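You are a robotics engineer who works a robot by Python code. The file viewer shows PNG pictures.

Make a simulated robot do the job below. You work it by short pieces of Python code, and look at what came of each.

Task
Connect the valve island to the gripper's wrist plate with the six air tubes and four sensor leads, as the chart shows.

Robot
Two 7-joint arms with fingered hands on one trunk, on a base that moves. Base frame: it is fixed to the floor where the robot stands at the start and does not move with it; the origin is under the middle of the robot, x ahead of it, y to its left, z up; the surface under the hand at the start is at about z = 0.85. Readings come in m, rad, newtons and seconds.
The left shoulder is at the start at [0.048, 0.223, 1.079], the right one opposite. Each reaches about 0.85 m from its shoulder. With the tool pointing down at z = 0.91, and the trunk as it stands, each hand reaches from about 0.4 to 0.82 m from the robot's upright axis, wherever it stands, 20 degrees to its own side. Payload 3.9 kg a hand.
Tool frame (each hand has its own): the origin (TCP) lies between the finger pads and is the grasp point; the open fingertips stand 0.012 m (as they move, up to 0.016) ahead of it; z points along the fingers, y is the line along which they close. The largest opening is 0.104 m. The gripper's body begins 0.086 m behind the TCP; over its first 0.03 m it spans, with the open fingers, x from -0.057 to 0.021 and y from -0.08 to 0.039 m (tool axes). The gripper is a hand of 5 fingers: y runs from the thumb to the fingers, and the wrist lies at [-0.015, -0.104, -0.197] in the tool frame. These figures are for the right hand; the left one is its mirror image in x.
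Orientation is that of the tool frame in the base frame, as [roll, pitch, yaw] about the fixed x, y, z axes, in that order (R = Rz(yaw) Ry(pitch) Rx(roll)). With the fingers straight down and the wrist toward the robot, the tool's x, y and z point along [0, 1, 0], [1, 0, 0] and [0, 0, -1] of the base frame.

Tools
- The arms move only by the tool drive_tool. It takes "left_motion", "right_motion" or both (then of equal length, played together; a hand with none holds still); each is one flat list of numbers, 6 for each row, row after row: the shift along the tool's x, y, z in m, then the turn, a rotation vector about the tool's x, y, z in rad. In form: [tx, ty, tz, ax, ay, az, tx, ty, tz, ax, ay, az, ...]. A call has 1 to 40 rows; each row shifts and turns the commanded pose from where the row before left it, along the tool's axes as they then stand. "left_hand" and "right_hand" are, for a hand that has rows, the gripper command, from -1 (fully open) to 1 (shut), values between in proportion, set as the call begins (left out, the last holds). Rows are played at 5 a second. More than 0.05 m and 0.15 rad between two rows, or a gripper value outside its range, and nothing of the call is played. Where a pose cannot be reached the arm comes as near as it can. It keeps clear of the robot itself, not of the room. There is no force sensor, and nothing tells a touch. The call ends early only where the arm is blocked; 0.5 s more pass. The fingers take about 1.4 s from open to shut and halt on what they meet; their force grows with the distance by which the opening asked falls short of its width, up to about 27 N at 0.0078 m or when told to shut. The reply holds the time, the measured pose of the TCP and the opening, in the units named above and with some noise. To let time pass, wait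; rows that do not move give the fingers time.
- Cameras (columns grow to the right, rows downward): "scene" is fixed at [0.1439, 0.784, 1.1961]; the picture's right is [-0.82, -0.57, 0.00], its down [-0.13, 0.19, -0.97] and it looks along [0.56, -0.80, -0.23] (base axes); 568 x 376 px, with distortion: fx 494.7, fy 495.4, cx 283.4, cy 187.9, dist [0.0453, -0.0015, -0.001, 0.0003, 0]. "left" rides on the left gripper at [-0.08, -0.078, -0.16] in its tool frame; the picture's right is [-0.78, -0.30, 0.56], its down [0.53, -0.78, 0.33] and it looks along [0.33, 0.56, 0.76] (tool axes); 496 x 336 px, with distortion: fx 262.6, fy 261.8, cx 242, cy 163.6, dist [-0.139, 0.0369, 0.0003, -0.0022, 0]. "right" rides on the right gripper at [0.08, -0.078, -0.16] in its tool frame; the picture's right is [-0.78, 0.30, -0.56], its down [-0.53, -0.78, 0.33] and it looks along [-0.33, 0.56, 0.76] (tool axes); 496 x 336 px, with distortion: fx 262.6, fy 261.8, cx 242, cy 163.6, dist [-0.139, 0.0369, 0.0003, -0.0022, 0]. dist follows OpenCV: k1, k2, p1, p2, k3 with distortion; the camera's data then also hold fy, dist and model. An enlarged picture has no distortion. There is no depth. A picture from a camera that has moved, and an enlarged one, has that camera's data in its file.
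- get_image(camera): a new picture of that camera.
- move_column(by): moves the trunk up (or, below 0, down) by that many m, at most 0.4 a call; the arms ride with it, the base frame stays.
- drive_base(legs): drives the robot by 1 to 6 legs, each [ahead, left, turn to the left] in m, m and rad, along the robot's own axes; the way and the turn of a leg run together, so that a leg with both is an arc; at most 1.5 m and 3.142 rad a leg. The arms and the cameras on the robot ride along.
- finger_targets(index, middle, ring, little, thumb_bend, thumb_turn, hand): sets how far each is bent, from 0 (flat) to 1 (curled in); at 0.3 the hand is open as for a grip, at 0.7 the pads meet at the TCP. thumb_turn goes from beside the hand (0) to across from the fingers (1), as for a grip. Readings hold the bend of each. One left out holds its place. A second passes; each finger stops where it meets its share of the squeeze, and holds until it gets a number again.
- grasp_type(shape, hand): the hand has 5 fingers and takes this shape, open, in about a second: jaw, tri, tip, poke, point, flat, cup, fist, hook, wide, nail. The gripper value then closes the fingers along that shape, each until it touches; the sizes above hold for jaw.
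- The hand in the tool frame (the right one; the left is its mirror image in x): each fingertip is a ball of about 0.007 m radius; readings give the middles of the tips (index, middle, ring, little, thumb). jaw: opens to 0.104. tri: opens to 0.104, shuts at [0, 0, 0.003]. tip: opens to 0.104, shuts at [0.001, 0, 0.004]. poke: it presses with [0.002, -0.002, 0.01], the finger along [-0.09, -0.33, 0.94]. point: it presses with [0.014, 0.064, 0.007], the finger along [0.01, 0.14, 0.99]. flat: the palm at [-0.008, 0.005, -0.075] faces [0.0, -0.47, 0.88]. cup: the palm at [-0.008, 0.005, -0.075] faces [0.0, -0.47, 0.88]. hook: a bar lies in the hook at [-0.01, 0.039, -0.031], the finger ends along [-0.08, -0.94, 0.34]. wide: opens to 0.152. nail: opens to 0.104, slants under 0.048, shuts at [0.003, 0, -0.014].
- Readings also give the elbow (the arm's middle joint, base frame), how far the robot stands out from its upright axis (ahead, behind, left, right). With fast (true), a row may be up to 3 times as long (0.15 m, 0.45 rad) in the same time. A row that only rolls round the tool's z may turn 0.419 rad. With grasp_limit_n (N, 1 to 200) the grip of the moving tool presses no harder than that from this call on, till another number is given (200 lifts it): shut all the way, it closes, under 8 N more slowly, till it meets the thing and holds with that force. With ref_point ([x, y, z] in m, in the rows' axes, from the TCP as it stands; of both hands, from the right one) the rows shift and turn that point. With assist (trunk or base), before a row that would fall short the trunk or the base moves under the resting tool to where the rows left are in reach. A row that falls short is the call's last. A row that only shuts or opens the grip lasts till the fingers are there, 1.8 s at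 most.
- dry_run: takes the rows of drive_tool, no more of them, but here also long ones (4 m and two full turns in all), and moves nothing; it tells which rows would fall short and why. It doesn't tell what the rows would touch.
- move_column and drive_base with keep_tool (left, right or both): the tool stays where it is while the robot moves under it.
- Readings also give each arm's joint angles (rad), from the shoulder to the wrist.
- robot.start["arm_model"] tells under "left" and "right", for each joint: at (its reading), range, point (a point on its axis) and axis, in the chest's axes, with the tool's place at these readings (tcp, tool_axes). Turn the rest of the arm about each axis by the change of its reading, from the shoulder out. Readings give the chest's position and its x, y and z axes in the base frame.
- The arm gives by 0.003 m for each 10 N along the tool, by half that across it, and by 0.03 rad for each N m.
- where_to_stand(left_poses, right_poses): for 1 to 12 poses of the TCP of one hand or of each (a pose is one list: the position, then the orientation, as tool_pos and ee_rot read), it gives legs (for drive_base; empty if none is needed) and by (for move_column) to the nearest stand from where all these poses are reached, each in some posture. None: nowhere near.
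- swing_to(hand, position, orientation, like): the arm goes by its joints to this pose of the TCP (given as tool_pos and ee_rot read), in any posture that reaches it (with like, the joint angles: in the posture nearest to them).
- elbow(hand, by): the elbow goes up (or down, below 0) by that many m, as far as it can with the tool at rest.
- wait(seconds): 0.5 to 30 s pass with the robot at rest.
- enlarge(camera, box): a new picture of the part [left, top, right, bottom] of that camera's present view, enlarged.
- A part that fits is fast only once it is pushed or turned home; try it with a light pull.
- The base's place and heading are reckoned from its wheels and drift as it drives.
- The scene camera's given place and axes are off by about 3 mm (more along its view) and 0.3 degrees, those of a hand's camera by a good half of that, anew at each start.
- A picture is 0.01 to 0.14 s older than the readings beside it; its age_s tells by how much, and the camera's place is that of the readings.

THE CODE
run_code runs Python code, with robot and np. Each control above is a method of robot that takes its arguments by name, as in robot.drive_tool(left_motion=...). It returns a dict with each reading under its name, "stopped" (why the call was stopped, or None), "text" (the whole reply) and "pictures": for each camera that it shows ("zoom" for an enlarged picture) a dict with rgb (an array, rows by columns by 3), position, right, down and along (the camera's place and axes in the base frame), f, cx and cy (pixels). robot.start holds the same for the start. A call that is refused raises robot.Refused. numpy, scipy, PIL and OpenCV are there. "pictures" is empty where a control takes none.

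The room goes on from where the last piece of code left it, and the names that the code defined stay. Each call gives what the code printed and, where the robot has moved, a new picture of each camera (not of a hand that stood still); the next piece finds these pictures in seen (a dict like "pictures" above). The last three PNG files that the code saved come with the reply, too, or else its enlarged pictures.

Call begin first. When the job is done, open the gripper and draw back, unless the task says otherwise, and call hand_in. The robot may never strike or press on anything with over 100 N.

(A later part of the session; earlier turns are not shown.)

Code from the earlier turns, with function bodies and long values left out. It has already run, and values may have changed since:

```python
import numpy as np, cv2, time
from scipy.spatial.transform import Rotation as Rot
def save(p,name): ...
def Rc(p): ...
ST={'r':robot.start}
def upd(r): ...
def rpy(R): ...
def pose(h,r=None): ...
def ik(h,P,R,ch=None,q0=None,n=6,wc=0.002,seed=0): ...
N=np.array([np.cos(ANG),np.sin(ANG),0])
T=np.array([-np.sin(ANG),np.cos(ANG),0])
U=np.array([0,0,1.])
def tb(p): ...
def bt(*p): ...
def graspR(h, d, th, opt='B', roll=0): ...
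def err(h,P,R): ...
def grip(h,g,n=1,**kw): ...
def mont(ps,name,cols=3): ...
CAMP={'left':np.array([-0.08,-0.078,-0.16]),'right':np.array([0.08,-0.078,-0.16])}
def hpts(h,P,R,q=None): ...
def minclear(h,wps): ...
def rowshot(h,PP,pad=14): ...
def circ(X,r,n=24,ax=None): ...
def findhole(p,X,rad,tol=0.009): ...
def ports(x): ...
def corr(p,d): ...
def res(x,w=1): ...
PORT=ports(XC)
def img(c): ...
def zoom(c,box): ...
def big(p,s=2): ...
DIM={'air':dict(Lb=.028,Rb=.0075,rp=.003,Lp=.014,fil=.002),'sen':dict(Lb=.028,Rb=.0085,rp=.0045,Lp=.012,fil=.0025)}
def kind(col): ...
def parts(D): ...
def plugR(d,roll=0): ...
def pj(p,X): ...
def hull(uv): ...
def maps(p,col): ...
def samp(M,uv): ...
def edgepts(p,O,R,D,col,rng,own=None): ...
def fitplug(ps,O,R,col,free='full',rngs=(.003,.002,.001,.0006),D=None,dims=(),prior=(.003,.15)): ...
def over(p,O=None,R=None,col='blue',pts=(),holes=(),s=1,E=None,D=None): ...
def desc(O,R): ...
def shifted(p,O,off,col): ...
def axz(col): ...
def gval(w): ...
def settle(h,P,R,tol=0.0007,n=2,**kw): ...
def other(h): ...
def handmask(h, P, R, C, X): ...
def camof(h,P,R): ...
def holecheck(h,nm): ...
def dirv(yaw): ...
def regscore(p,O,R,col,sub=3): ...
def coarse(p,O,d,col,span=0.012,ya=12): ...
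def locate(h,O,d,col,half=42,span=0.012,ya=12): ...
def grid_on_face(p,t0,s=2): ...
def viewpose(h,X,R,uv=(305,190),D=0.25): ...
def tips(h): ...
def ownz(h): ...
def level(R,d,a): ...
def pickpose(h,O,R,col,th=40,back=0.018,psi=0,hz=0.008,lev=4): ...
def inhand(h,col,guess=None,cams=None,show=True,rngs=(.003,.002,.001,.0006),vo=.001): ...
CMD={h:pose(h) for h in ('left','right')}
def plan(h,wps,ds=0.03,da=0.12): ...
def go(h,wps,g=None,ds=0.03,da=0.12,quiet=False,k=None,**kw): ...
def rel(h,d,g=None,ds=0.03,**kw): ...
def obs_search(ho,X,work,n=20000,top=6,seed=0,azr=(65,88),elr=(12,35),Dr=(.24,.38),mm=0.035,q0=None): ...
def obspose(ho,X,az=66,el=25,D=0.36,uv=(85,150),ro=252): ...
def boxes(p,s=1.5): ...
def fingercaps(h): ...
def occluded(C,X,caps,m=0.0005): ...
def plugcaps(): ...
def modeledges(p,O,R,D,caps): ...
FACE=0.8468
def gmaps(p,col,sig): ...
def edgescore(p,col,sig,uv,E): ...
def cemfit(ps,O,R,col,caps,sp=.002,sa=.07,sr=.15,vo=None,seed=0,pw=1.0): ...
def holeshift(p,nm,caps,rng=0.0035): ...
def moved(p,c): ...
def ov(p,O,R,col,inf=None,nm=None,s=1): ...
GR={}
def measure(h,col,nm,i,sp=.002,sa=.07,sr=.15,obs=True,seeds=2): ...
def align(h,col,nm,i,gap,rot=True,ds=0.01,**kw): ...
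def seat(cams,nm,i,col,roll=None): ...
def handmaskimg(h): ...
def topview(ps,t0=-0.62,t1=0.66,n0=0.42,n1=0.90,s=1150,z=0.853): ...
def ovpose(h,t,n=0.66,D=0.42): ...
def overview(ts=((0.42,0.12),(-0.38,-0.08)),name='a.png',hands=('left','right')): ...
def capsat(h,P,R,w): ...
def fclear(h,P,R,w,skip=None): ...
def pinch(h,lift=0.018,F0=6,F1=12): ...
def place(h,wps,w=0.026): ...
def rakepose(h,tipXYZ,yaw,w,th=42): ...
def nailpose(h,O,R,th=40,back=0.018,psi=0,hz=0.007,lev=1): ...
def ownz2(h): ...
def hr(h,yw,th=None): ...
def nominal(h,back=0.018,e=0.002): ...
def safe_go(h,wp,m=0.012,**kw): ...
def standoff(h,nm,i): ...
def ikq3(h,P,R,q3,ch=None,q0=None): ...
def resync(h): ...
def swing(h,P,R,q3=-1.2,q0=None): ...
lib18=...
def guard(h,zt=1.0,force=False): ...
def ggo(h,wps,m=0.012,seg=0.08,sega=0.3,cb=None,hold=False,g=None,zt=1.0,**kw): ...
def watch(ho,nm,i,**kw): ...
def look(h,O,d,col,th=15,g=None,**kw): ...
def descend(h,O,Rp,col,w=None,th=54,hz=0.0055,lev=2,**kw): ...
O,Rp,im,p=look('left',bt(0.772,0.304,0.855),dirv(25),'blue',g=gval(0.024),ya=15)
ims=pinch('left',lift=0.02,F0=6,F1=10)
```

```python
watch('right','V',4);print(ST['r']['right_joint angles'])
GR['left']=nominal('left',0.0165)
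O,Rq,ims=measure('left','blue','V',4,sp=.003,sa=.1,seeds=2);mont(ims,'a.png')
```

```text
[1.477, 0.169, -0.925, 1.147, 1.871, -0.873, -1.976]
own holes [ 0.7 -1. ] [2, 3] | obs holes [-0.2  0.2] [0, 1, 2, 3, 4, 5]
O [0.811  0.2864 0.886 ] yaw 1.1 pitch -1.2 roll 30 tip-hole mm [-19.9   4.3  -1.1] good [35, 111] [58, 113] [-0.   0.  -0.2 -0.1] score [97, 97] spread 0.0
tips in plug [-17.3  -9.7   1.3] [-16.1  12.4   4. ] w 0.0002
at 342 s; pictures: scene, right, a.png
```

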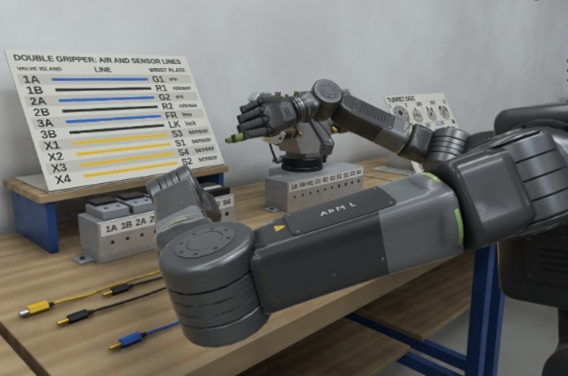

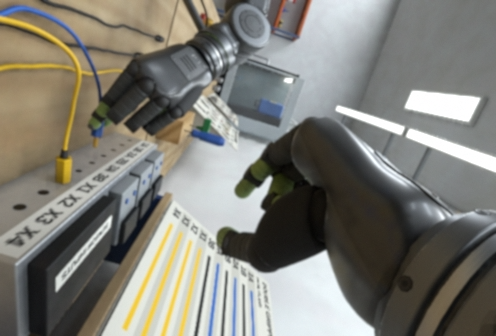

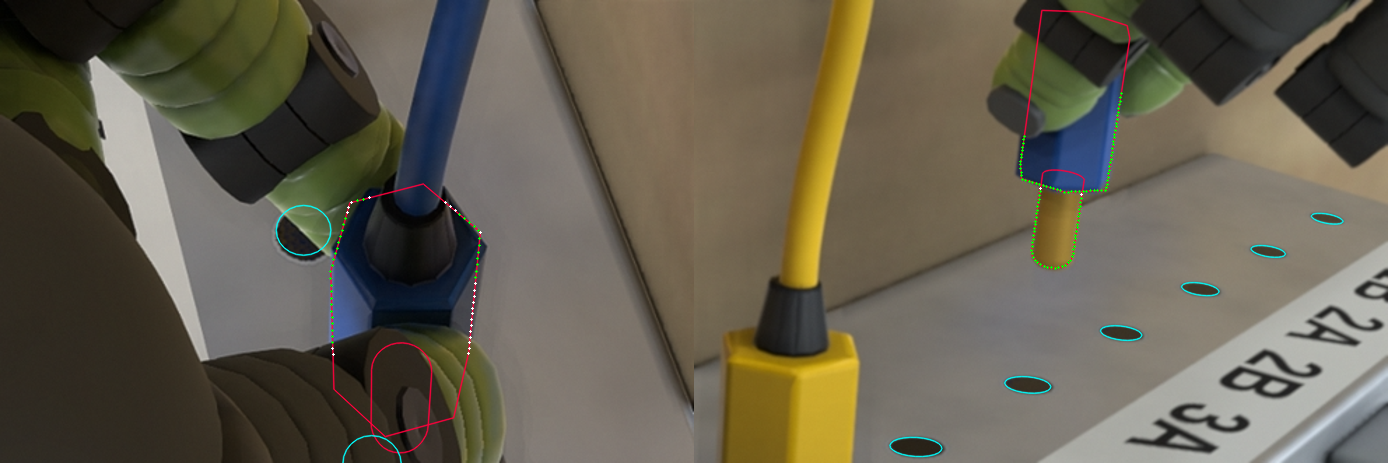

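```python
lib19=r'''
BOOT={'air':(.0041,.0028,.0095),'sen':(.0043,.0030,.0095)}
def parts(D):
    a=np.arange(6)*np.pi/3;hx=np.c_[np.cos(a),np.sin(a)]*D['Rb']
    body=np.array([[x,*h] for x in (0,-D['Lb']) for h in hx])
    a=np.linspace(0,2*np.pi,32,endpoint=False);c=np.c_[np.cos(a),np.sin(a)]
    prof=[(0,D['rp'])]+[(D['Lp']-D['fil']+D['fil']*np.sin(t),D['rp']-D['fil']+D['fil']*np.cos(t)) for t in np.linspace(0,np.pi/2,5)]
    pin=np.array([[x,*(r*k)] for x,r in prof for k in c]);b=BOOT['air' if D['Rb']<.0075 else 'sen']
    boot=np.array([[x,*(r*k)] for x,r in ((-D['Lb'],b[0]),(-D['Lb']-b[2],b[1])) for k in c])
    return body,pin,boot
def modeledges(p,O,R,D,caps):
    prt=parts(D);uvs=[pj(p,O+X@R.T) for X in prt];hs=[hull(u) for u in uvs];polys=[u[h].astype(np.float32) for u,h in zip(uvs,hs)]
    H,W=p['rgb'].shape[:2];s=p['f']/((O-p['position'])@Rc(p))[2];out=[];c=R.T@(p['position']-O);front=c[0]>0;rear=c[0]<-D['Lb'];step=max(2,0.0006*s)
    def ins(j,x,m=0.0005): return cv2.pointPolygonTest(polys[j],(float(x[0]),float(x[1])),True)>-m*s
    def seg(pi,ty,a,b,acc,hide):
        uv=uvs[pi];e=uv[b]-uv[a];L=np.linalg.norm(e)
        if L<1e-6: return acc
        nr=np.array([e[1],-e[0]])/L;nr*=np.sign(nr@(uv[a]-polys[pi].mean(0))) or 1
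        while acc<L:
            f=acc/L;acc+=step;x=uv[a]+e*f
            if not(4<x[0]<W-4 and 4<x[1]<H-4) or any(ins(j,x) for j in hide): continue
            X=prt[pi][a]*(1-f)+prt[pi][b]*f
            if pi==1 and (tb(O+R@X)[0]>FACE): continue
            if pi==2 and X[0]<-D['Lb']-0.0085: continue
            out.append((ty,*X,*nr))
        return acc-L
    sil=set()
    for pi,ty,hide in ((0,0,[2]+([1] if front else [])),(1,1,[] if front else [0]),(2,3,[] if rear else [0])):
        h=hs[pi];acc=0
        for a,b in zip(h,np.roll(h,-1)):
            acc=seg(pi,ty,a,b,acc,hide)
            if pi==0: sil|={(a,b),(b,a)}
    vis=[(c[1:]@np.array([np.cos(np.pi/3*(k+.5)),np.sin(np.pi/3*(k+.5))]))>D['Rb']*.866+0.1*np.linalg.norm(c) for k in range(6)]
    for k in range(6):
        k2=(k+1)%6
        if vis[k] and rear and (6+k,6+k2) not in sil: seg(0,2,6+k,6+k2,step/2,[2])
        if vis[k] and vis[k2]: seg(0,4,k2,6+k2,step/2,[2])
    out=np.array(out).reshape(-1,6)
    if len(out): out=out[~occluded(p['position'],O+out[:,1:4]@R.T,caps)]
    return out,s
def gmaps(p,col,sig):
    key='_h%s%.1f'%(col,sig)
    if key not in p:
        Mb,Mp,green,lum=maps(p,col);a=cv2.GaussianBlur(p['rgb'].astype(np.float32),(0,0),0.8);la=np.log(a+8);ll=la.mean(2)
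        if col=='black': Mb=np.clip((np.log(150)-np.log(lum+5))/1.0,0,1.5)*(1-0.6*np.clip(((a[...,1]-a[...,2])/(a.sum(2)+30)-0.02)/0.06,0,1))
        if col=='blue': Mb=np.clip((la[...,2]-la[...,0])/0.8,-0.2,1.0)
        Gen=np.dstack([ll*1.0,(la[...,0]-la[...,2])*1.3,(la[...,1]-la[...,0])*1.3])
        if col=='yellow': Mp=Gen*1.5
        def gr(M):
            M=cv2.GaussianBlur(M.astype(np.float32),(0,0),sig);k=2.5*np.hypot(sig,1.5)/8
            return cv2.Sobel(M,-1,1,0)*k,cv2.Sobel(M,-1,0,1)*k
        p[key]=(gr(Mb),gr(Mp),gr(Gen))
    return p[key]
def edgescore(p,col,sig,uv,E):
    gb,gp,gg=gmaps(p,col,sig);out=np.zeros(uv.shape[:2],np.float32)
    def sg(g,m): return -(samp(g[0],uv[:,m])*E[m,4]+samp(g[1],uv[:,m])*E[m,5])
    def gen(g,m): return np.linalg.norm(samp(g[0],uv[:,m])*E[m,4][:,None]+samp(g[1],uv[:,m])*E[m,5][:,None],axis=2)
    sat=lambda x,c:c*np.tanh(x/c)
    m=E[:,0]==0
    if m.any(): out[:,m]=sat(np.maximum(sg(gb,m),-0.1),0.7)*0.7+sat(gen(gg,m),0.5)*0.6
    m=E[:,0]==1
    if m.any(): out[:,m]=sat(gen(gp,m),0.6) if col=='yellow' else sat(np.maximum(sg(gp,m),-0.1),1)
    for ty,w in ((2,0.8),(3,0.8),(4,0.5)):
        m=E[:,0]==ty
        if m.any(): out[:,m]=sat(gen(gg,m),0.5)*w
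    return out
def holding(h):
    f=np.array(ST['r'][h+'_fingertips']);return np.linalg.norm(f[0]-f[4])
'''
open('lib19.py','w').write(lib19);exec(lib19)
src=open('lib14.py').read();src=src[src.index('def holeshift'):src.index('GR={}')].replace('ok.sum()<14','ok.sum()<10');exec(src)
exec(open('lib18.py').read().replace("r[h+'_grip_width']<0.002","holding(h)<0.017"))
O,Rq,ims=measure('left','blue','V',4,sp=.002,sa=.07,sr=.25,seeds=3);mont(ims,'a.png')
```

```text
own holes [ 0.7 -1. ] [2, 3] | obs holes [-0.2  0.2] [0, 1, 2, 3, 4, 5]
O [0.8109 0.2859 0.886 ] yaw 0.7 pitch -0.3 roll -17 tip-hole mm [-20.1   3.8  -0.8] good [141, 142] [149, 145] [-0.   0.  -0.  -0.1] score [135, 135, 135] spread 0.0
tips in plug [-17.   -9.4   1.5] [-15.9  12.7   4.2] w 0.0002
at 342 s; pictures: a.png
```

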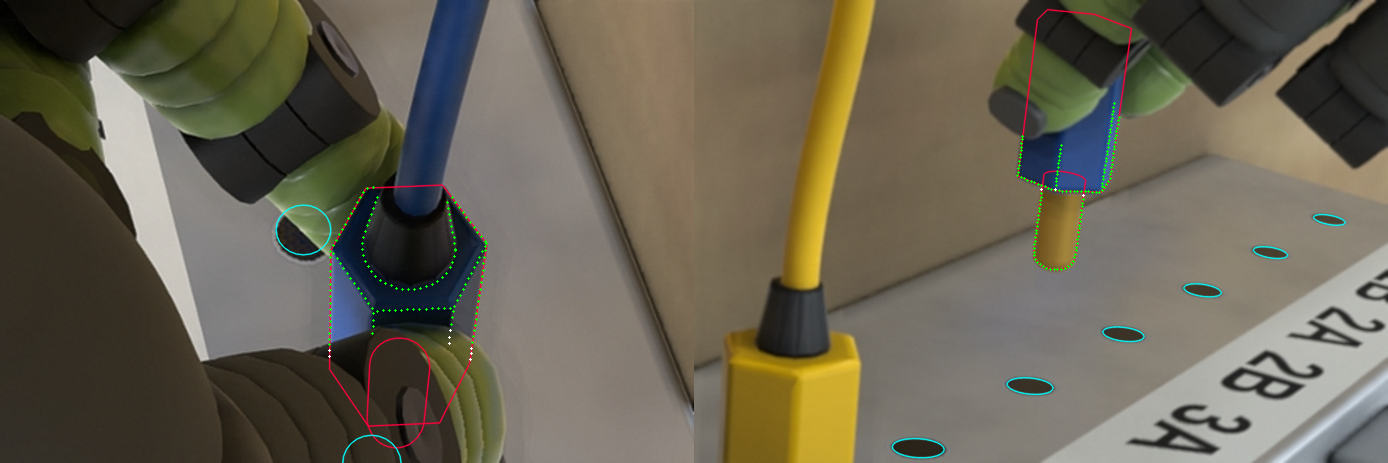

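```python
src=open('lib14.py').read();src=src[src.index('def holeshift'):src.index('GR={}')].replace('ok.sum()<14','ok.sum()<10').replace('ring,caps,0.001','ring,caps,-0.0005');exec(src)
lib20=r'''
def mz(h,col,nm,i,**kw):
    a=dict(sp=.0015,sa=.04,sr=.1,seeds=1);a.update(kw);return measure(h,col,nm,i,**a)
def depth(col,nm,i):
    O,Rq,_=ST['plug'];return (O-PORT[nm][i])@N+DIM[kind(col)]['Lp']
def pushstep(h,col,nm,i,d,gain=0.7,feed=0.0):
    O,Rq,_=ST['plug'];off=tb(O-Rq[:,0]*0.02-PORT[nm][i]);sg=1 if h=='left' else -1
    c=np.clip(-gain*off[1:],-0.002,0.002);rel(h,(d,c[0]+sg*feed,c[1]),ds=0.002,k=0,grasp_limit_n=16)
    return mz(h,col,nm,i)[2]
'''
open('lib20.py','w').write(lib20);exec(lib20)
align('left','blue','V',4,0.003);O,Rq,ims=mz('left','blue','V',4)
align('left','blue','V',4,0.002,rot=0);rel('left',(0.008,0,0),ds=0.002,k=0);O,Rq,im2=mz('left','blue','V',4);mont(ims+im2,'a.png',2)
```

```text
own holes [ 0.8 -0.7] [2, 3] | obs holes [0.1 0.4] [2, 3, 4, 5]
O [0.8282 0.2827 0.8867] yaw 0.8 pitch -0.1 roll -18 tip-hole mm [-2.8  0.6 -0.1] good [135, 134] [135, 137] [-0.   0.  -0.  -0.1] score [124] spread 0.0
tips in plug [-16.8 -11.3   0.5] [-15.6  10.6   2.8] w 0.0009
left at [0.8154 0.277  0.8933] err mm [ 0.4  1.6 -1.1] deg [-0.1 -0.2 -0.3] w 0.001
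own holes [ 0.  -0.1] [2, 3] | obs holes [0.2 0.2] [2, 3, 5]
O [0.8353 0.2817 0.887 ] yaw 2.6 pitch -1.0 roll -20 tip-hole mm [4.3 0.1 0. ] good [124, 86] [124, 88] [ 0.  0. -0. -0.] score [104] spread 0.0
tips in plug [-17.4 -12.1   1.9] [-17.7  10.    3.5] w 0.001
at 345 s; pictures: scene, left, a.png
```

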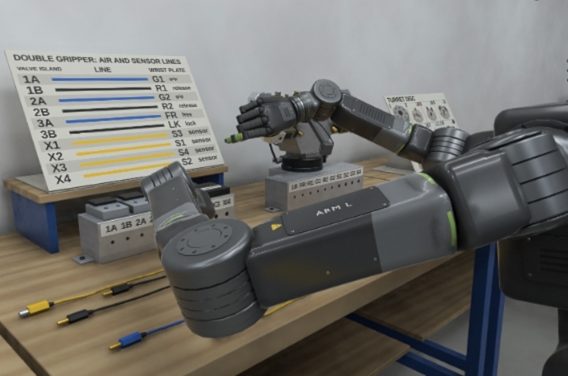

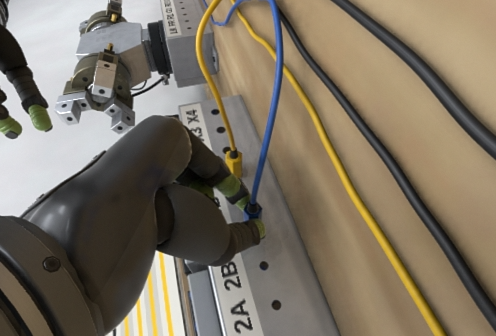

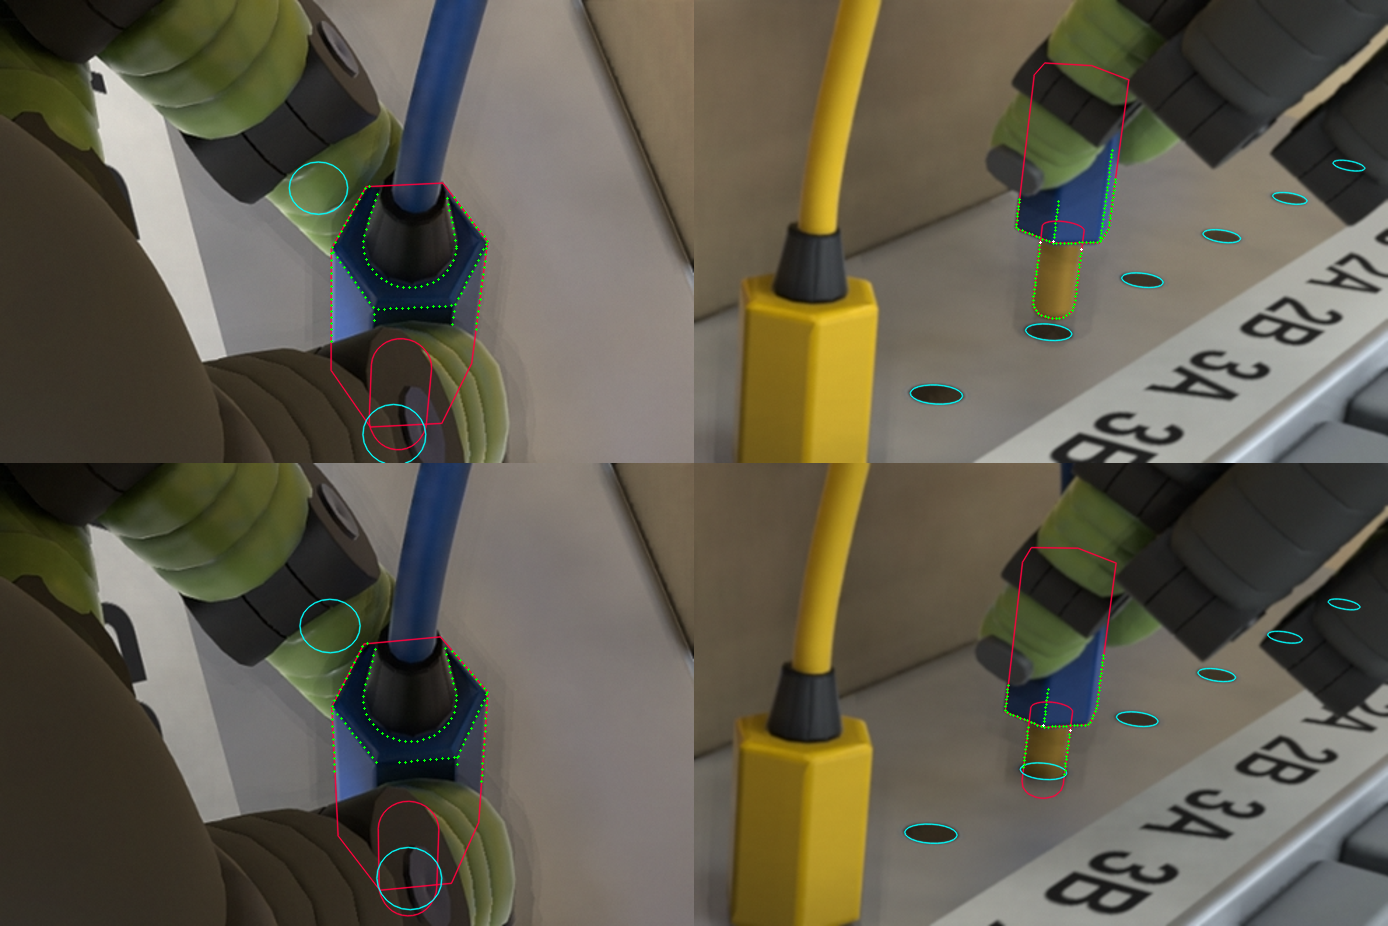

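```python
def pushhome(h,col,nm,i,nmax=5):
    Lp=DIM[kind(col)]['Lp'];ims=None
    for k in range(nmax):
        rem=Lp-depth(col,nm,i);d0=depth(col,nm,i);step=float(np.clip(rem+0.001,0.002,0.006))
        ims=pushstep(h,col,nm,i,step,feed=0.0004);lag=err(h,*CMD[h])[0][0];rem=Lp-depth(col,nm,i)
        print('>> remaining %.1f lag %.1f'%(rem*1000,lag*1000))
        if rem<0.0005 or lag>0.0075: break
    return ims
ims=pushhome('left','blue','V',4);mont(ims,'a.png')
```

```text
left at [0.8208 0.2795 0.892 ] err mm [ 1.   0.5 -0.3] deg [-0.1 -0.2 -0.3] w 0.0017
own holes [0.9 0.2] [2, 3] | obs holes [0.1 0.2] [3, 5]
O [0.8399 0.2826 0.8867] yaw 1.7 pitch 0.3 roll -20 tip-hole mm [8.9 0.7 0. ] good [130, 70] [130, 73] [-0. -0. -0.  0.] score [102] spread 0.0
tips in plug [-16.   -9.6   1.2] [-16.3   9.8   3.1] w 0.0017
>> remaining 6.7 lag 1.0
left at [0.8233 0.2798 0.8924] err mm [ 4.5  0.8 -0.6] deg [-0.1 -0.4 -0.1] w 0.0016
own holes [1.6 1. ] [2, 3] | obs holes [1.  0.8] [3, 5]
O [0.8423 0.2826 0.8869] yaw 1.0 pitch -0.5 roll -20 tip-hole mm [11.4  0.5  0. ] good [126, 63] [126, 68] [-0.  0. -0. -0.] score [98] spread 0.0
tips in plug [-17.5  -9.8   0.6] [-16.2   9.    2.6] w 0.0016
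>> remaining 4.3 lag 4.5
left at [0.8279 0.2794 0.8928] err mm [ 5.2  1.7 -1.2] deg [ 0.1 -0.4  0.2] w 0.0015
own holes [ 0.2 -0.4] [2, 3] | obs holes [1.1 0.9] [3, 5]
O [0.8465 0.2823 0.8865] yaw 1.4 pitch 0.8 roll -24 tip-hole mm [15.5  0.4  0. ] good [120, 55] [120, 56] [ 0. -0.  0.  0.] score [91] spread 0.0
tips in plug [-15.8 -10.    3.3] [-15.8  10.5   3. ] w 0.0015
>> remaining 0.2 lag 5.2
at 348 s; pictures: scene, left, a.png
```

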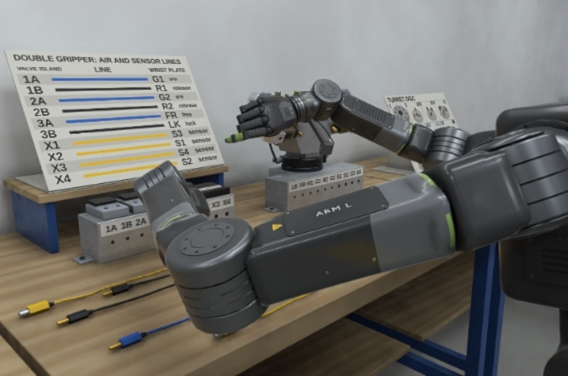

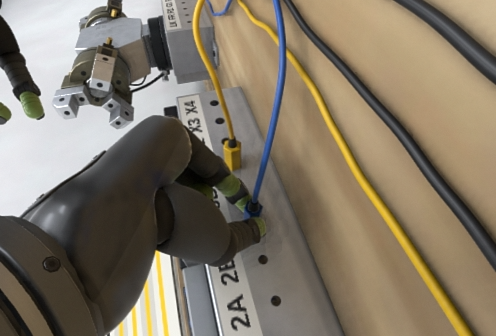

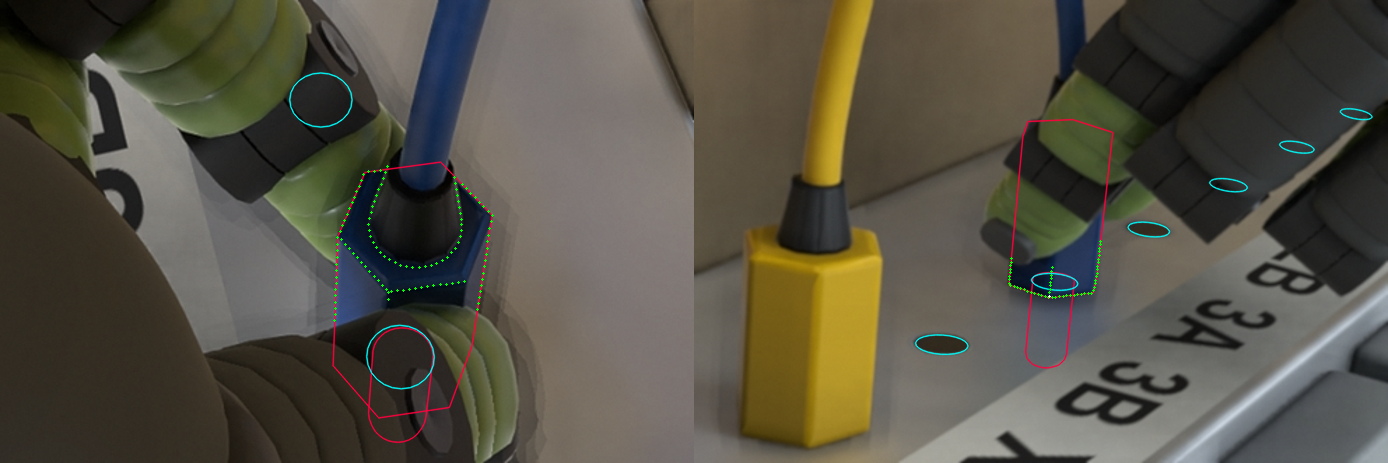

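```python
def relax(h,pull=0.0):
    P,R=pose(h);Pc,Rcm=CMD[h];go(h,[(P-N*(0.001+pull),Rcm)],ds=0.003,k=0,quiet=True)
def release(h,col,w=None):
    r=grip(h,gval(w or (0.020 if col=='yellow' else 0.018)),4)
    P,R=CMD[h];d=-R[:,2]*[1,1,1];d=d-T*(d@T);go(h,[(P+d*0.025+U*0.004,R,0.006),(P+d*0.035+U*0.04,R,0.02)],k=0,quiet=True);guard(h)
rel('left',(0.0015,0.0004,0),ds=0.001,k=0);relax('left',0.002);print(err('left',*CMD['left'])[0]*1000)
O,Rq,ims=mz('left','blue','V',4)
rel('left',(0.006,0.001,0),ds=0.002,k=0);relax('left')
release('left','blue');mont(seat(['left','right'],'V',4,'blue'),'a.png')
```

```text
left at [0.8282 0.2795 0.8929] err mm [ 6.4  2.  -1.3] deg [ 0.2 -0.4  0.3] w 0.0015
[-1.067  0.551 -1.   ]
own holes [-1.3  1.1] [2, 3] | obs holes [0.9 0.2] [3, 5]
O [0.8464 0.2825 0.8868] yaw 1.2 pitch -0.4 roll -23 tip-hole mm [15.5  0.5 -0. ] good [116, 60] [118, 61] [ 0.   0.  -0.   0.1] score [91] spread 0.0
tips in plug [-17.4 -10.6   3.7] [-16.7   9.8   4.8] w 0.0008
left at [0.8272 0.2795 0.893 ] err mm [ 4.   1.  -0.1] deg [-0.1 -0.3  0.2] w 0.0009
left (array([-0.4,  1. ]), [5])
right (array([0.8, 0.2]), [0, 1, 2, 3, 5])
V 4 O [0.8464 0.2822 0.8869] yaw 0.2 pitch -0.8 roll -24 front-face mm [-0.3 -0.1  0.2] [178, 222] [189, 233] [ 0. -0.  0.  0.]
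at 356 s; pictures: scene, left, a.png
```

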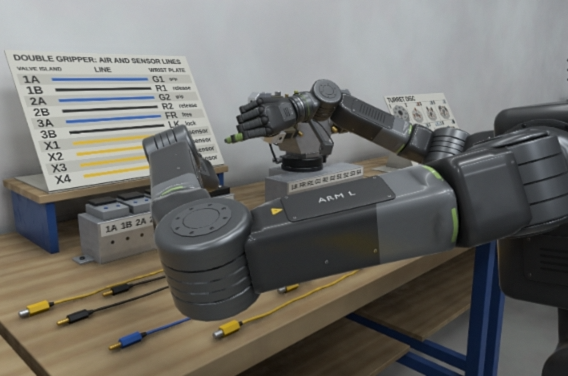

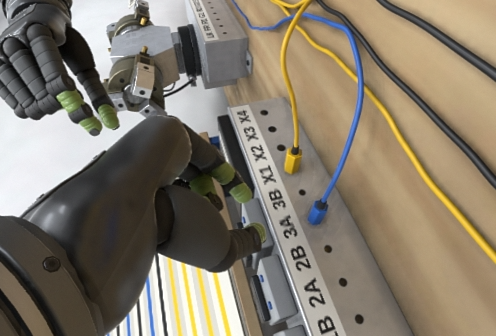

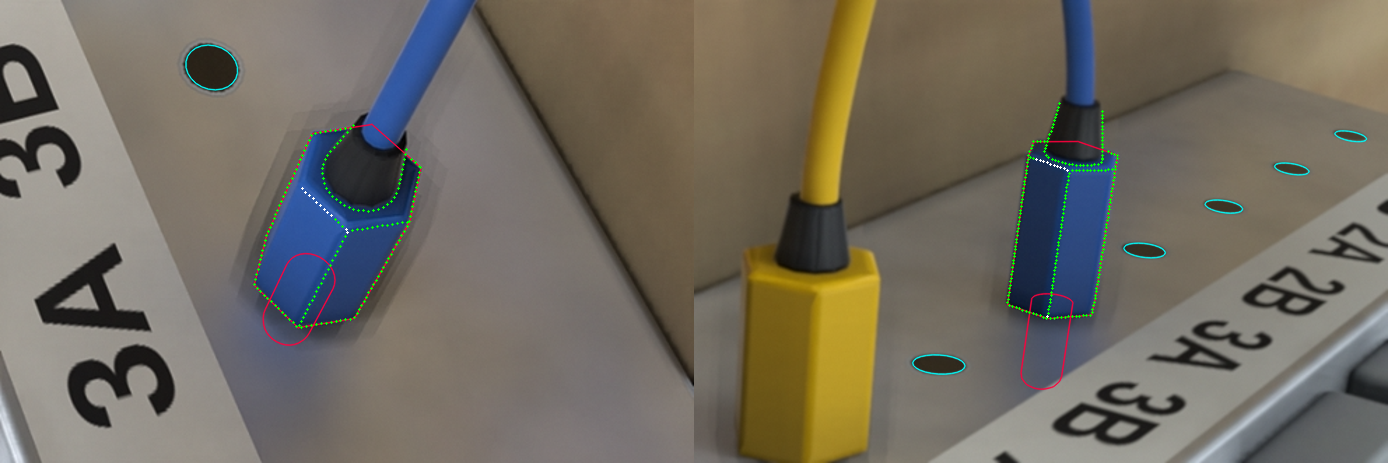

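```python
def park(h,t=None):
    P,R=CMD[h];p=tb(P);t=t if t is not None else (0.33 if h=='left' else -0.28)
    ggo(h,[(bt(min(p[0],0.76),p[1],max(p[2],1.0)),R),(bt(0.72,t,1.02),graspR(h,dirv(20 if h=='left' else -20),35))],ds=0.04,da=0.14)
park('left');park('right')
O,Rp,im,p=look('right',bt(0.819,-0.371,0.855),dirv(-90),'blue',g=gval(0.05));save(im,'a.png')
c=tb(O-Rp[:,0]*0.014)
for yw in (-48,-40):
    P,R=rakepose('right',(0.8335,c[1],0.8595),yw,0.05,46);print(fclear('right',P,R,0.05),tb(P+R@np.array([0,-.033,.003])))
```

```text
elbow left 1.0429 -> 1.0034 q6 -0.916
 elbow right 1.0329 -> 1.0057 q6 -0.894
O [ 0.8184 -0.3724  0.855 ] yaw -89.7 pitch 0.0 roll 0 [129] 129 0.03 moved 0.5
[('plate', (3.2, 14)), ('fix', (52.3, 14))] [ 0.7845 -0.4017  0.8635]
[('plate', (3.0, 14)), ('fix', (52.3, 14))] [ 0.791  -0.4081  0.8635]
at 374 s; pictures: scene, right, left, a.png
```

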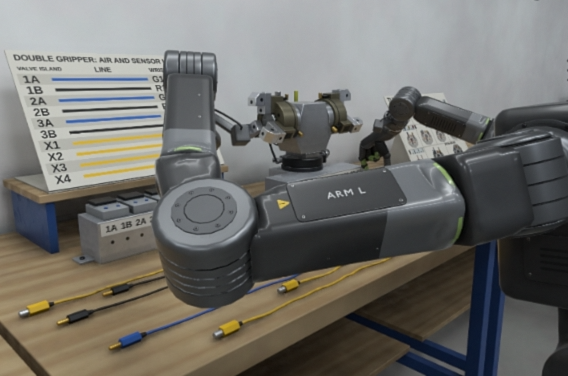

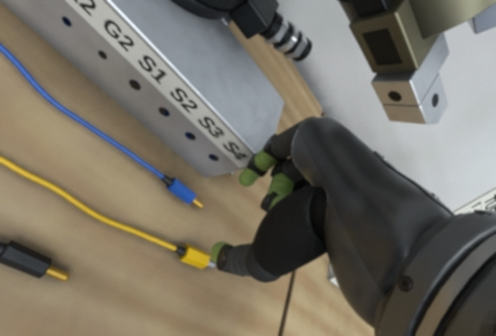

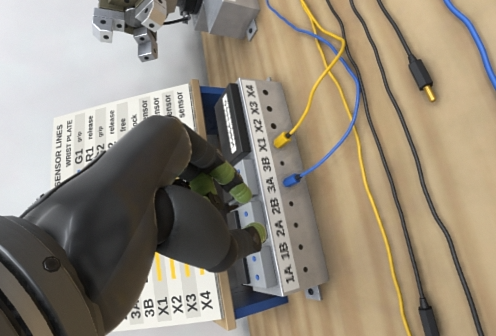

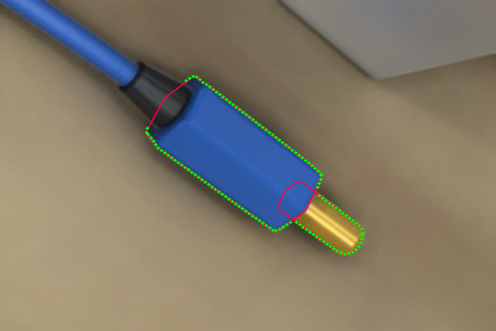

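```python
def rakepose(h,tipXYZ,yaw,w,th=42,lev=-3):
    R=level(graspR(h,dirv(yaw),th),dirv(yaw),lev);return bt(tipXYZ)-R@np.array([0,w/2+.0075,.0035]),R
c=tb(O-Rp[:,0]*0.019)
P,R=rakepose('right',(0.834,c[1],0.8595),-46,0.085,44,-9);print(fclear('right',P,R,0.085),tb(P+R@np.array([0,-.0505,.003])))
ggo('right',[(P+U*0.06-N*0.03,R),(P+U*0.03-N*0.004,R)],g=gval(0.085),m=0.003);print(*tips('right'))
dt=bt(0.830,c[1],0.8895)-bt(tips('right')[0]);print(tb(dt))
go('right',[(P+U*0.015-N*0.001,R),(P,R)],ds=0.006,k=0);print(*tips('right'));a=zoom('right',[170,110,320,210])
rel('right',(-0.024,0,0),ds=0.005,k=0);b=zoom('right',[170,110,320,210])
rel('right',(0.002,0,0.04))
O,Rp,im,p=look('right',bt(0.797,-0.372,0.855),-T,'blue',g=gval(0.024),ya=20);mont([a,b,im],'a.png')
```

```text
[('plate', (3.0, 1)), ('fix', (55.7, 14))] [ 0.7624 -0.4221  0.8756]
[ 0.8306 -0.3543  0.8903] [ 0.7581 -0.4226  0.9071]
[-0.0006  0.0009 -0.0008]
right at [ 0.7981 -0.3857  0.8697] err mm [-1.  -0.   0.1] deg [0.3 0.1 0.2] w 0.0864
[ 0.8351 -0.3541  0.8586] [ 0.7627 -0.4224  0.8754]
right at [ 0.7733 -0.3856  0.8706] err mm [-0.2 -0.1 -0.8] deg [0.2 0.2 0.3] w 0.0864
right at [ 0.7745 -0.3854  0.9104] err mm [ 0.6 -0.3 -0.6] deg [0.3 0.1 0.1] w 0.0864
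O [ 0.7942 -0.3749  0.855 ] yaw -98.0 pitch 0.0 roll 0 [131] 131 0.1 moved 0.8
at 386 s; pictures: scene, right, a.png
```

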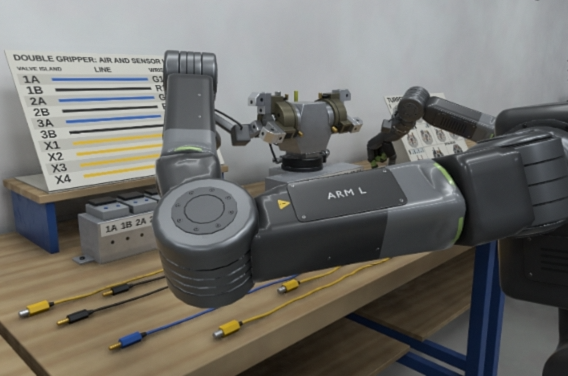

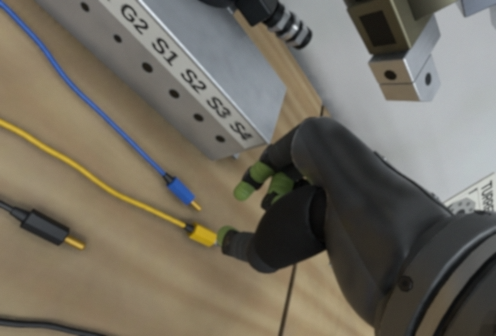

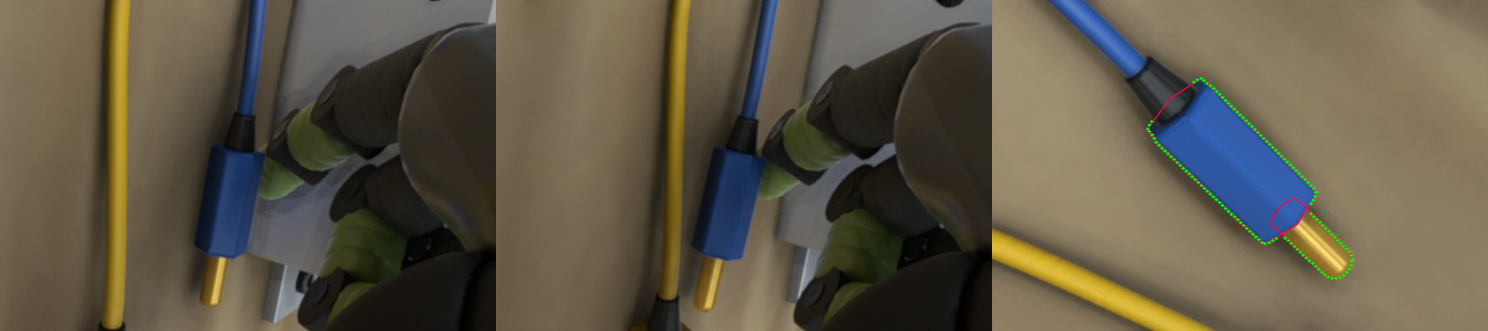

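```python
for psi in (6,10,14):
    P,R=pickpose('right',O,Rp,'blue',psi=psi,th=54,lev=2,hz=0.0055);print(psi,fclear('right',P,R,0.022))
P,R=descend('right',O,Rp,'blue',psi=10,w=0.022)
a=ownz('right');ims=pinch('right',lift=0.02,F0=6,F1=10);mont([a]+ims,'a.png');print(holding('right'))
```

```text
6 [('plate', (3.8, 3)), ('fix2', (22.8, 17))]
10 [('plate', (6.1, 3)), ('fix2', (28.0, 17))]
14 [('plate', (8.6, 3)), ('fix2', (33.3, 17))]
clear [('plate', (6.1, 3)), ('fix2', (28.0, 17))] cam [ 0.7117 -0.1789  0.8845]
right at [ 0.796  -0.3527  0.8578] err mm [ 0.9 -1.1 -0.9] deg [0.  0.1 0.1] w 0.0225
[ 0.8145 -0.3551  0.8564] [ 0.7773 -0.3576  0.8571] [1.337, 0.702, -1.307, 1.443, 0.188, -1.485, 0.414]
closed 0.0129 [ 0.8108 -0.3561  0.8575] [ 0.7827 -0.3572  0.8566]
lifted 0.0105 [ 0.8087 -0.3558  0.8737] [ 0.7839 -0.357   0.875 ]
0.024892770034690797
at 394 s; pictures: scene, right, a.png
```

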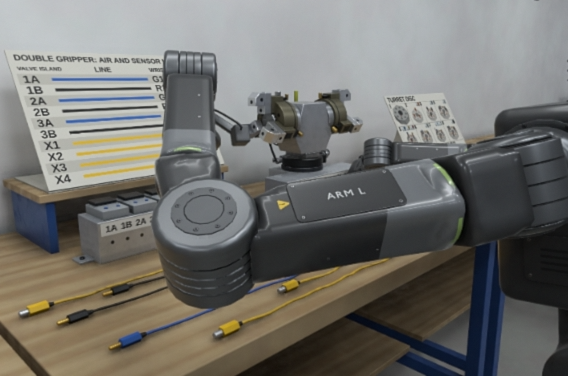

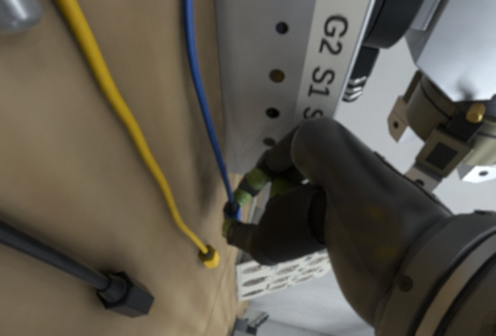

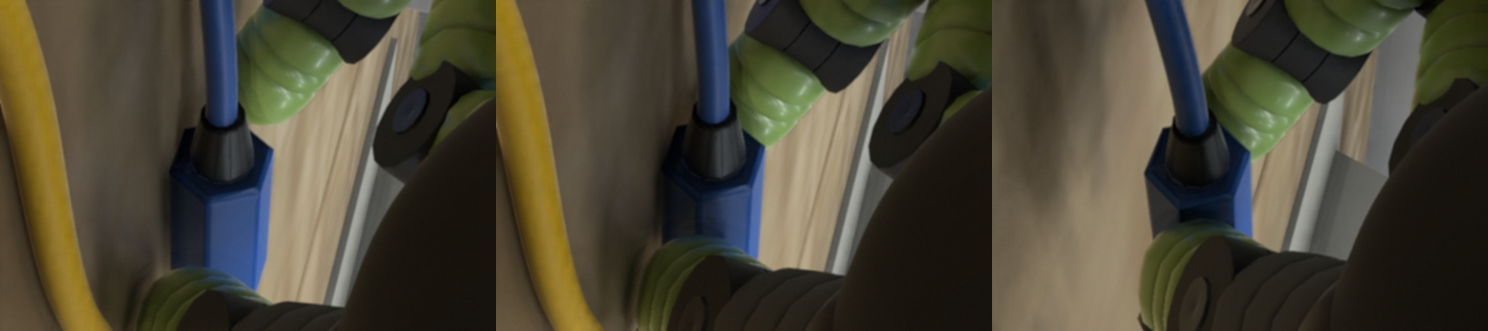

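```python
def carry(h,wp,every=2):
    ims=[]
    try: ggo(h,wp,hold=True,seg=0.04,sega=0.2,cb=lambda j:ims.append(ownz(h)['rgb'][60:280,120:380]) if j%every==0 else None,ds=0.015,da=0.07,m=0.008)
    except RuntimeError as e: print('!!',e);mont(ims+[ownz(h)['rgb'][60:280,120:380]],'c.png',6);raise
    ims.append(ownz(h)['rgb'][60:280,120:380]);mont(ims,'c.png',6);print('hold',holding(h),ST['r'][h+'_joint angles'])
wp=[(bt(0.75,-0.335,0.90),hr('right',-78)),(bt(0.685,-0.25,0.905),hr('right',-50)),(bt(0.675,-0.165,0.905),hr('right',-20)),(bt(0.72,-0.125,0.90),hr('right',0)),(standoff('right','W',1)[0],hr('right',5))]
carry('right',wp)
```

```text
!! lost plug at [ 0.675 -0.165  0.905]
Traceback (most recent call last):
  File "code84", line 7, in <module>
    carry('right',wp)
    ~~~~~^^^^^^^^^^^^
  File "code84", line 3, in carry
    try: ggo(h,wp,hold=True,seg=0.04,sega=0.2,cb=lambda j:ims.append(ownz(h)['rgb'][60:280,120:380]) if j%every==0 else None,ds=0.015,da=0.07,m=0.008)
         ~~~^^^^^^^^^^^^^^^^^^^^^^^^^^^^^^^^^^^^^^^^^^^^^^^^^^^^^^^^^^^^^^^^^^^^^^^^^^^^^^^^^^^^^^^^^^^^^^^^^^^^^^^^^^^^^^^^^^^^^^^^^^^^^^^^^^^^^^^^^^
RuntimeError: lost plug at [ 0.675 -0.165  0.905]
at 403 s; pictures: scene, right, c.png
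```

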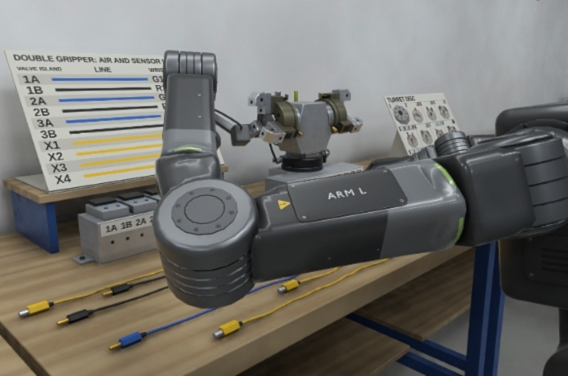

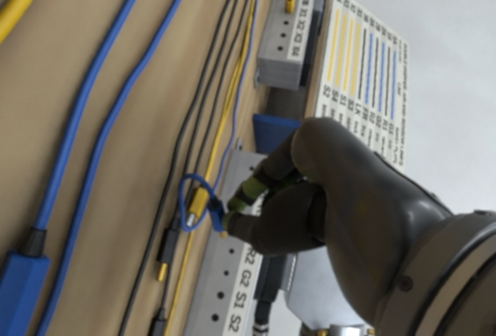

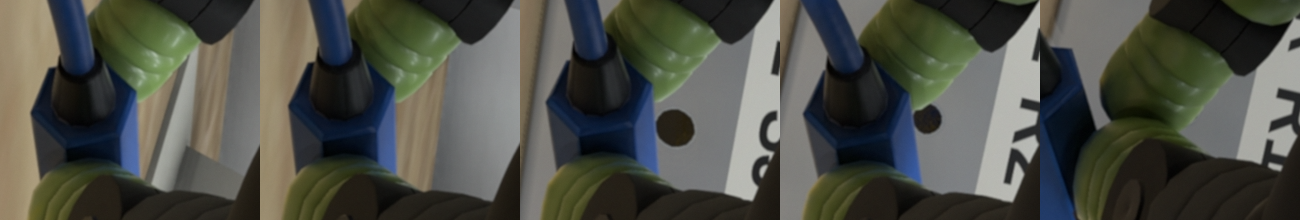

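```python
def ovpose(h,t,n=0.68,D=0.40):
    return viewpose(h,bt(n,t,0.85),graspR(h,dirv(40 if h=='left' else -40),12),(335,160),D)
def overview(ts=((0.40,0.12),(-0.36,-0.10)),name='a.png',hands=('left','right'),**kw):
    ps=[]
    for h,tl in zip(('left','right'),ts):
        if h not in hands: continue
        for t in tl[::-1]:
            ggo(h,[ovpose(h,t)],m=0.02,ds=0.04,da=0.14,seg=0.12);ps.append((h,img(h)))
    save(topview(ps,**kw),name);return ps
rel('right',(0,0,0.09),g=gval(0.024),quiet=True)
OV=overview(hands=('right',),ts=((),(-0.3,-0.05)),name='b.png',t0=-0.55,t1=0.3,s=1500)
```

```text
at 413 s; pictures: scene, right, b.png
```

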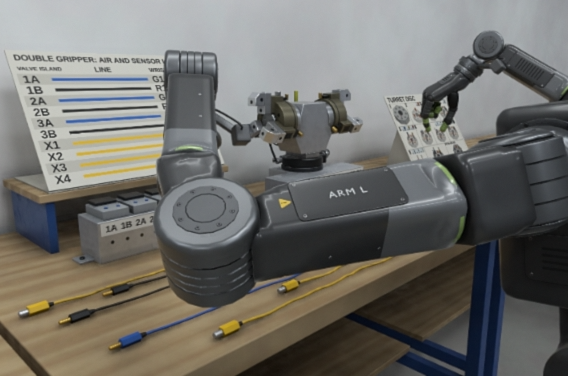

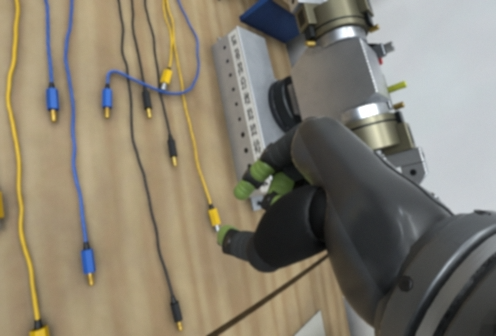

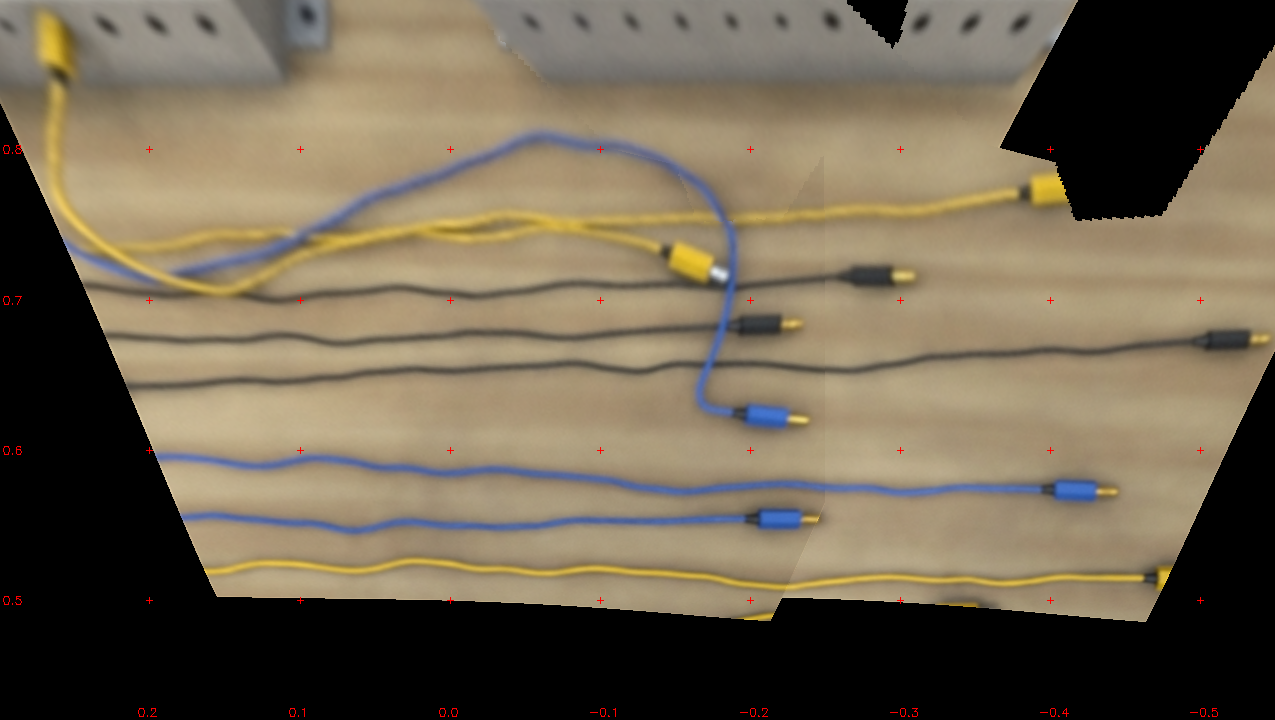

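```python
r=upd(robot.grasp_type(shape='nail',hand='right'));grip('right',0.53,3);print(ST['r']['right_fingertips'],ST['r']['right_grip_width'])
O,Rp,im,p=look('right',bt(0.621,-0.224,0.855),dirv(-95),'blue',ya=12);save(im,'a.png')
P,R=nailpose('right',O,Rp,th=48,lev=-3,back=0.018,hz=0.007);o=ik('right',P,R,q0=ST['r']['right_joint angles'],n=1)[0];print(o,tb(P+R@CAMP['right']))
```

```text
[[0.0021, 0.0183, -0.014], [-0.0092, -0.0043, -0.0464], [-0.0254, -0.006, -0.0552], [-0.0353, -0.0077, -0.0621], [0.0015, -0.0199, -0.016]] 0.0252
O [ 0.6221 -0.2252  0.855 ] yaw -96.3 pitch 0.0 roll 0 [101] 97 0.05 moved 0.8
(np.float64(1.3221376320967358e-05), 0.24259550613865266, array([ 1.9681,  0.4746, -2.1892,  1.9748,  0.9566, -1.7645,  1.3343])) [ 0.5673 -0.0386  0.9004]
at 422 s; pictures: scene, right, a.png
```

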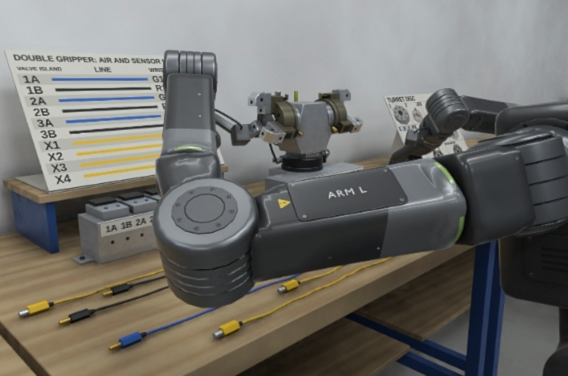

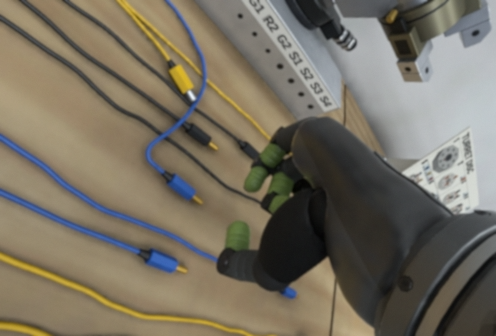

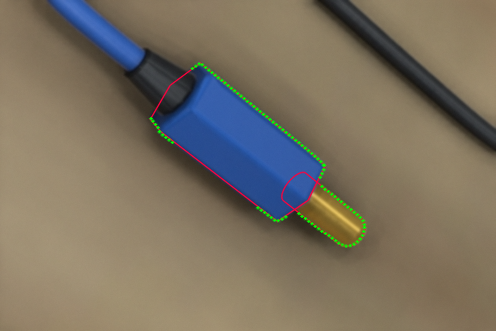

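```python
def naildescend(h,O,Rp,w=0.021,**kw):
    P,R=nailpose(h,O,Rp,**kw)
    ggo(h,[(P+U*0.05,R),(P+U*0.025,R)],g=1-(w+0.0015)/0.053,m=0.002);guard(h,force=True)
    go(h,[(P+U*0.008,R,0.012),(P,R,0.004)],k=0);print(*tips(h),ST['r'][h+'_grip_width'],ST['r'][h+'_joint angles']);return P,R
P,R=naildescend('right',O,Rp,th=40,lev=-2,back=0.018,hz=0.007)
a=ownz2('right');r=grip('right',1,grasp_limit_n=5);print(*tips('right'));b=ownz2('right')
rel('right',(0,0,0.02),ds=0.007,k=0);c=ownz2('right');grip('right',1,3,grasp_limit_n=9);print(*tips('right'),holding('right'));mont([a,b,c,ownz2('right')],'a.png',4)
```

```text
elbow right 1.1 -> 1.0553 q6 -1.998
right at [ 0.625  -0.2173  0.8483] err mm [-1.5 -1.  -2.2] deg [ 0.1  0.3 -0.1] w 0.0216
[ 0.645  -0.2076  0.8564] [ 0.6072 -0.2035  0.8595] 0.0216 [1.698, 0.674, -1.791, 2.039, 0.744, -1.906, 1.18]
[ 0.6404 -0.2094  0.857 ] [ 0.6127 -0.2058  0.8595]
right at [ 0.625  -0.2182  0.8643] err mm [-1.5 -0.1  1.8] deg [ 0.1 -0.1 -0.2] w 0.0075
[ 0.6305 -0.2051  0.8705] [ 0.6207 -0.2068  0.8748] 0.010802314566795396
at 431 s; pictures: scene, right, a.png
```

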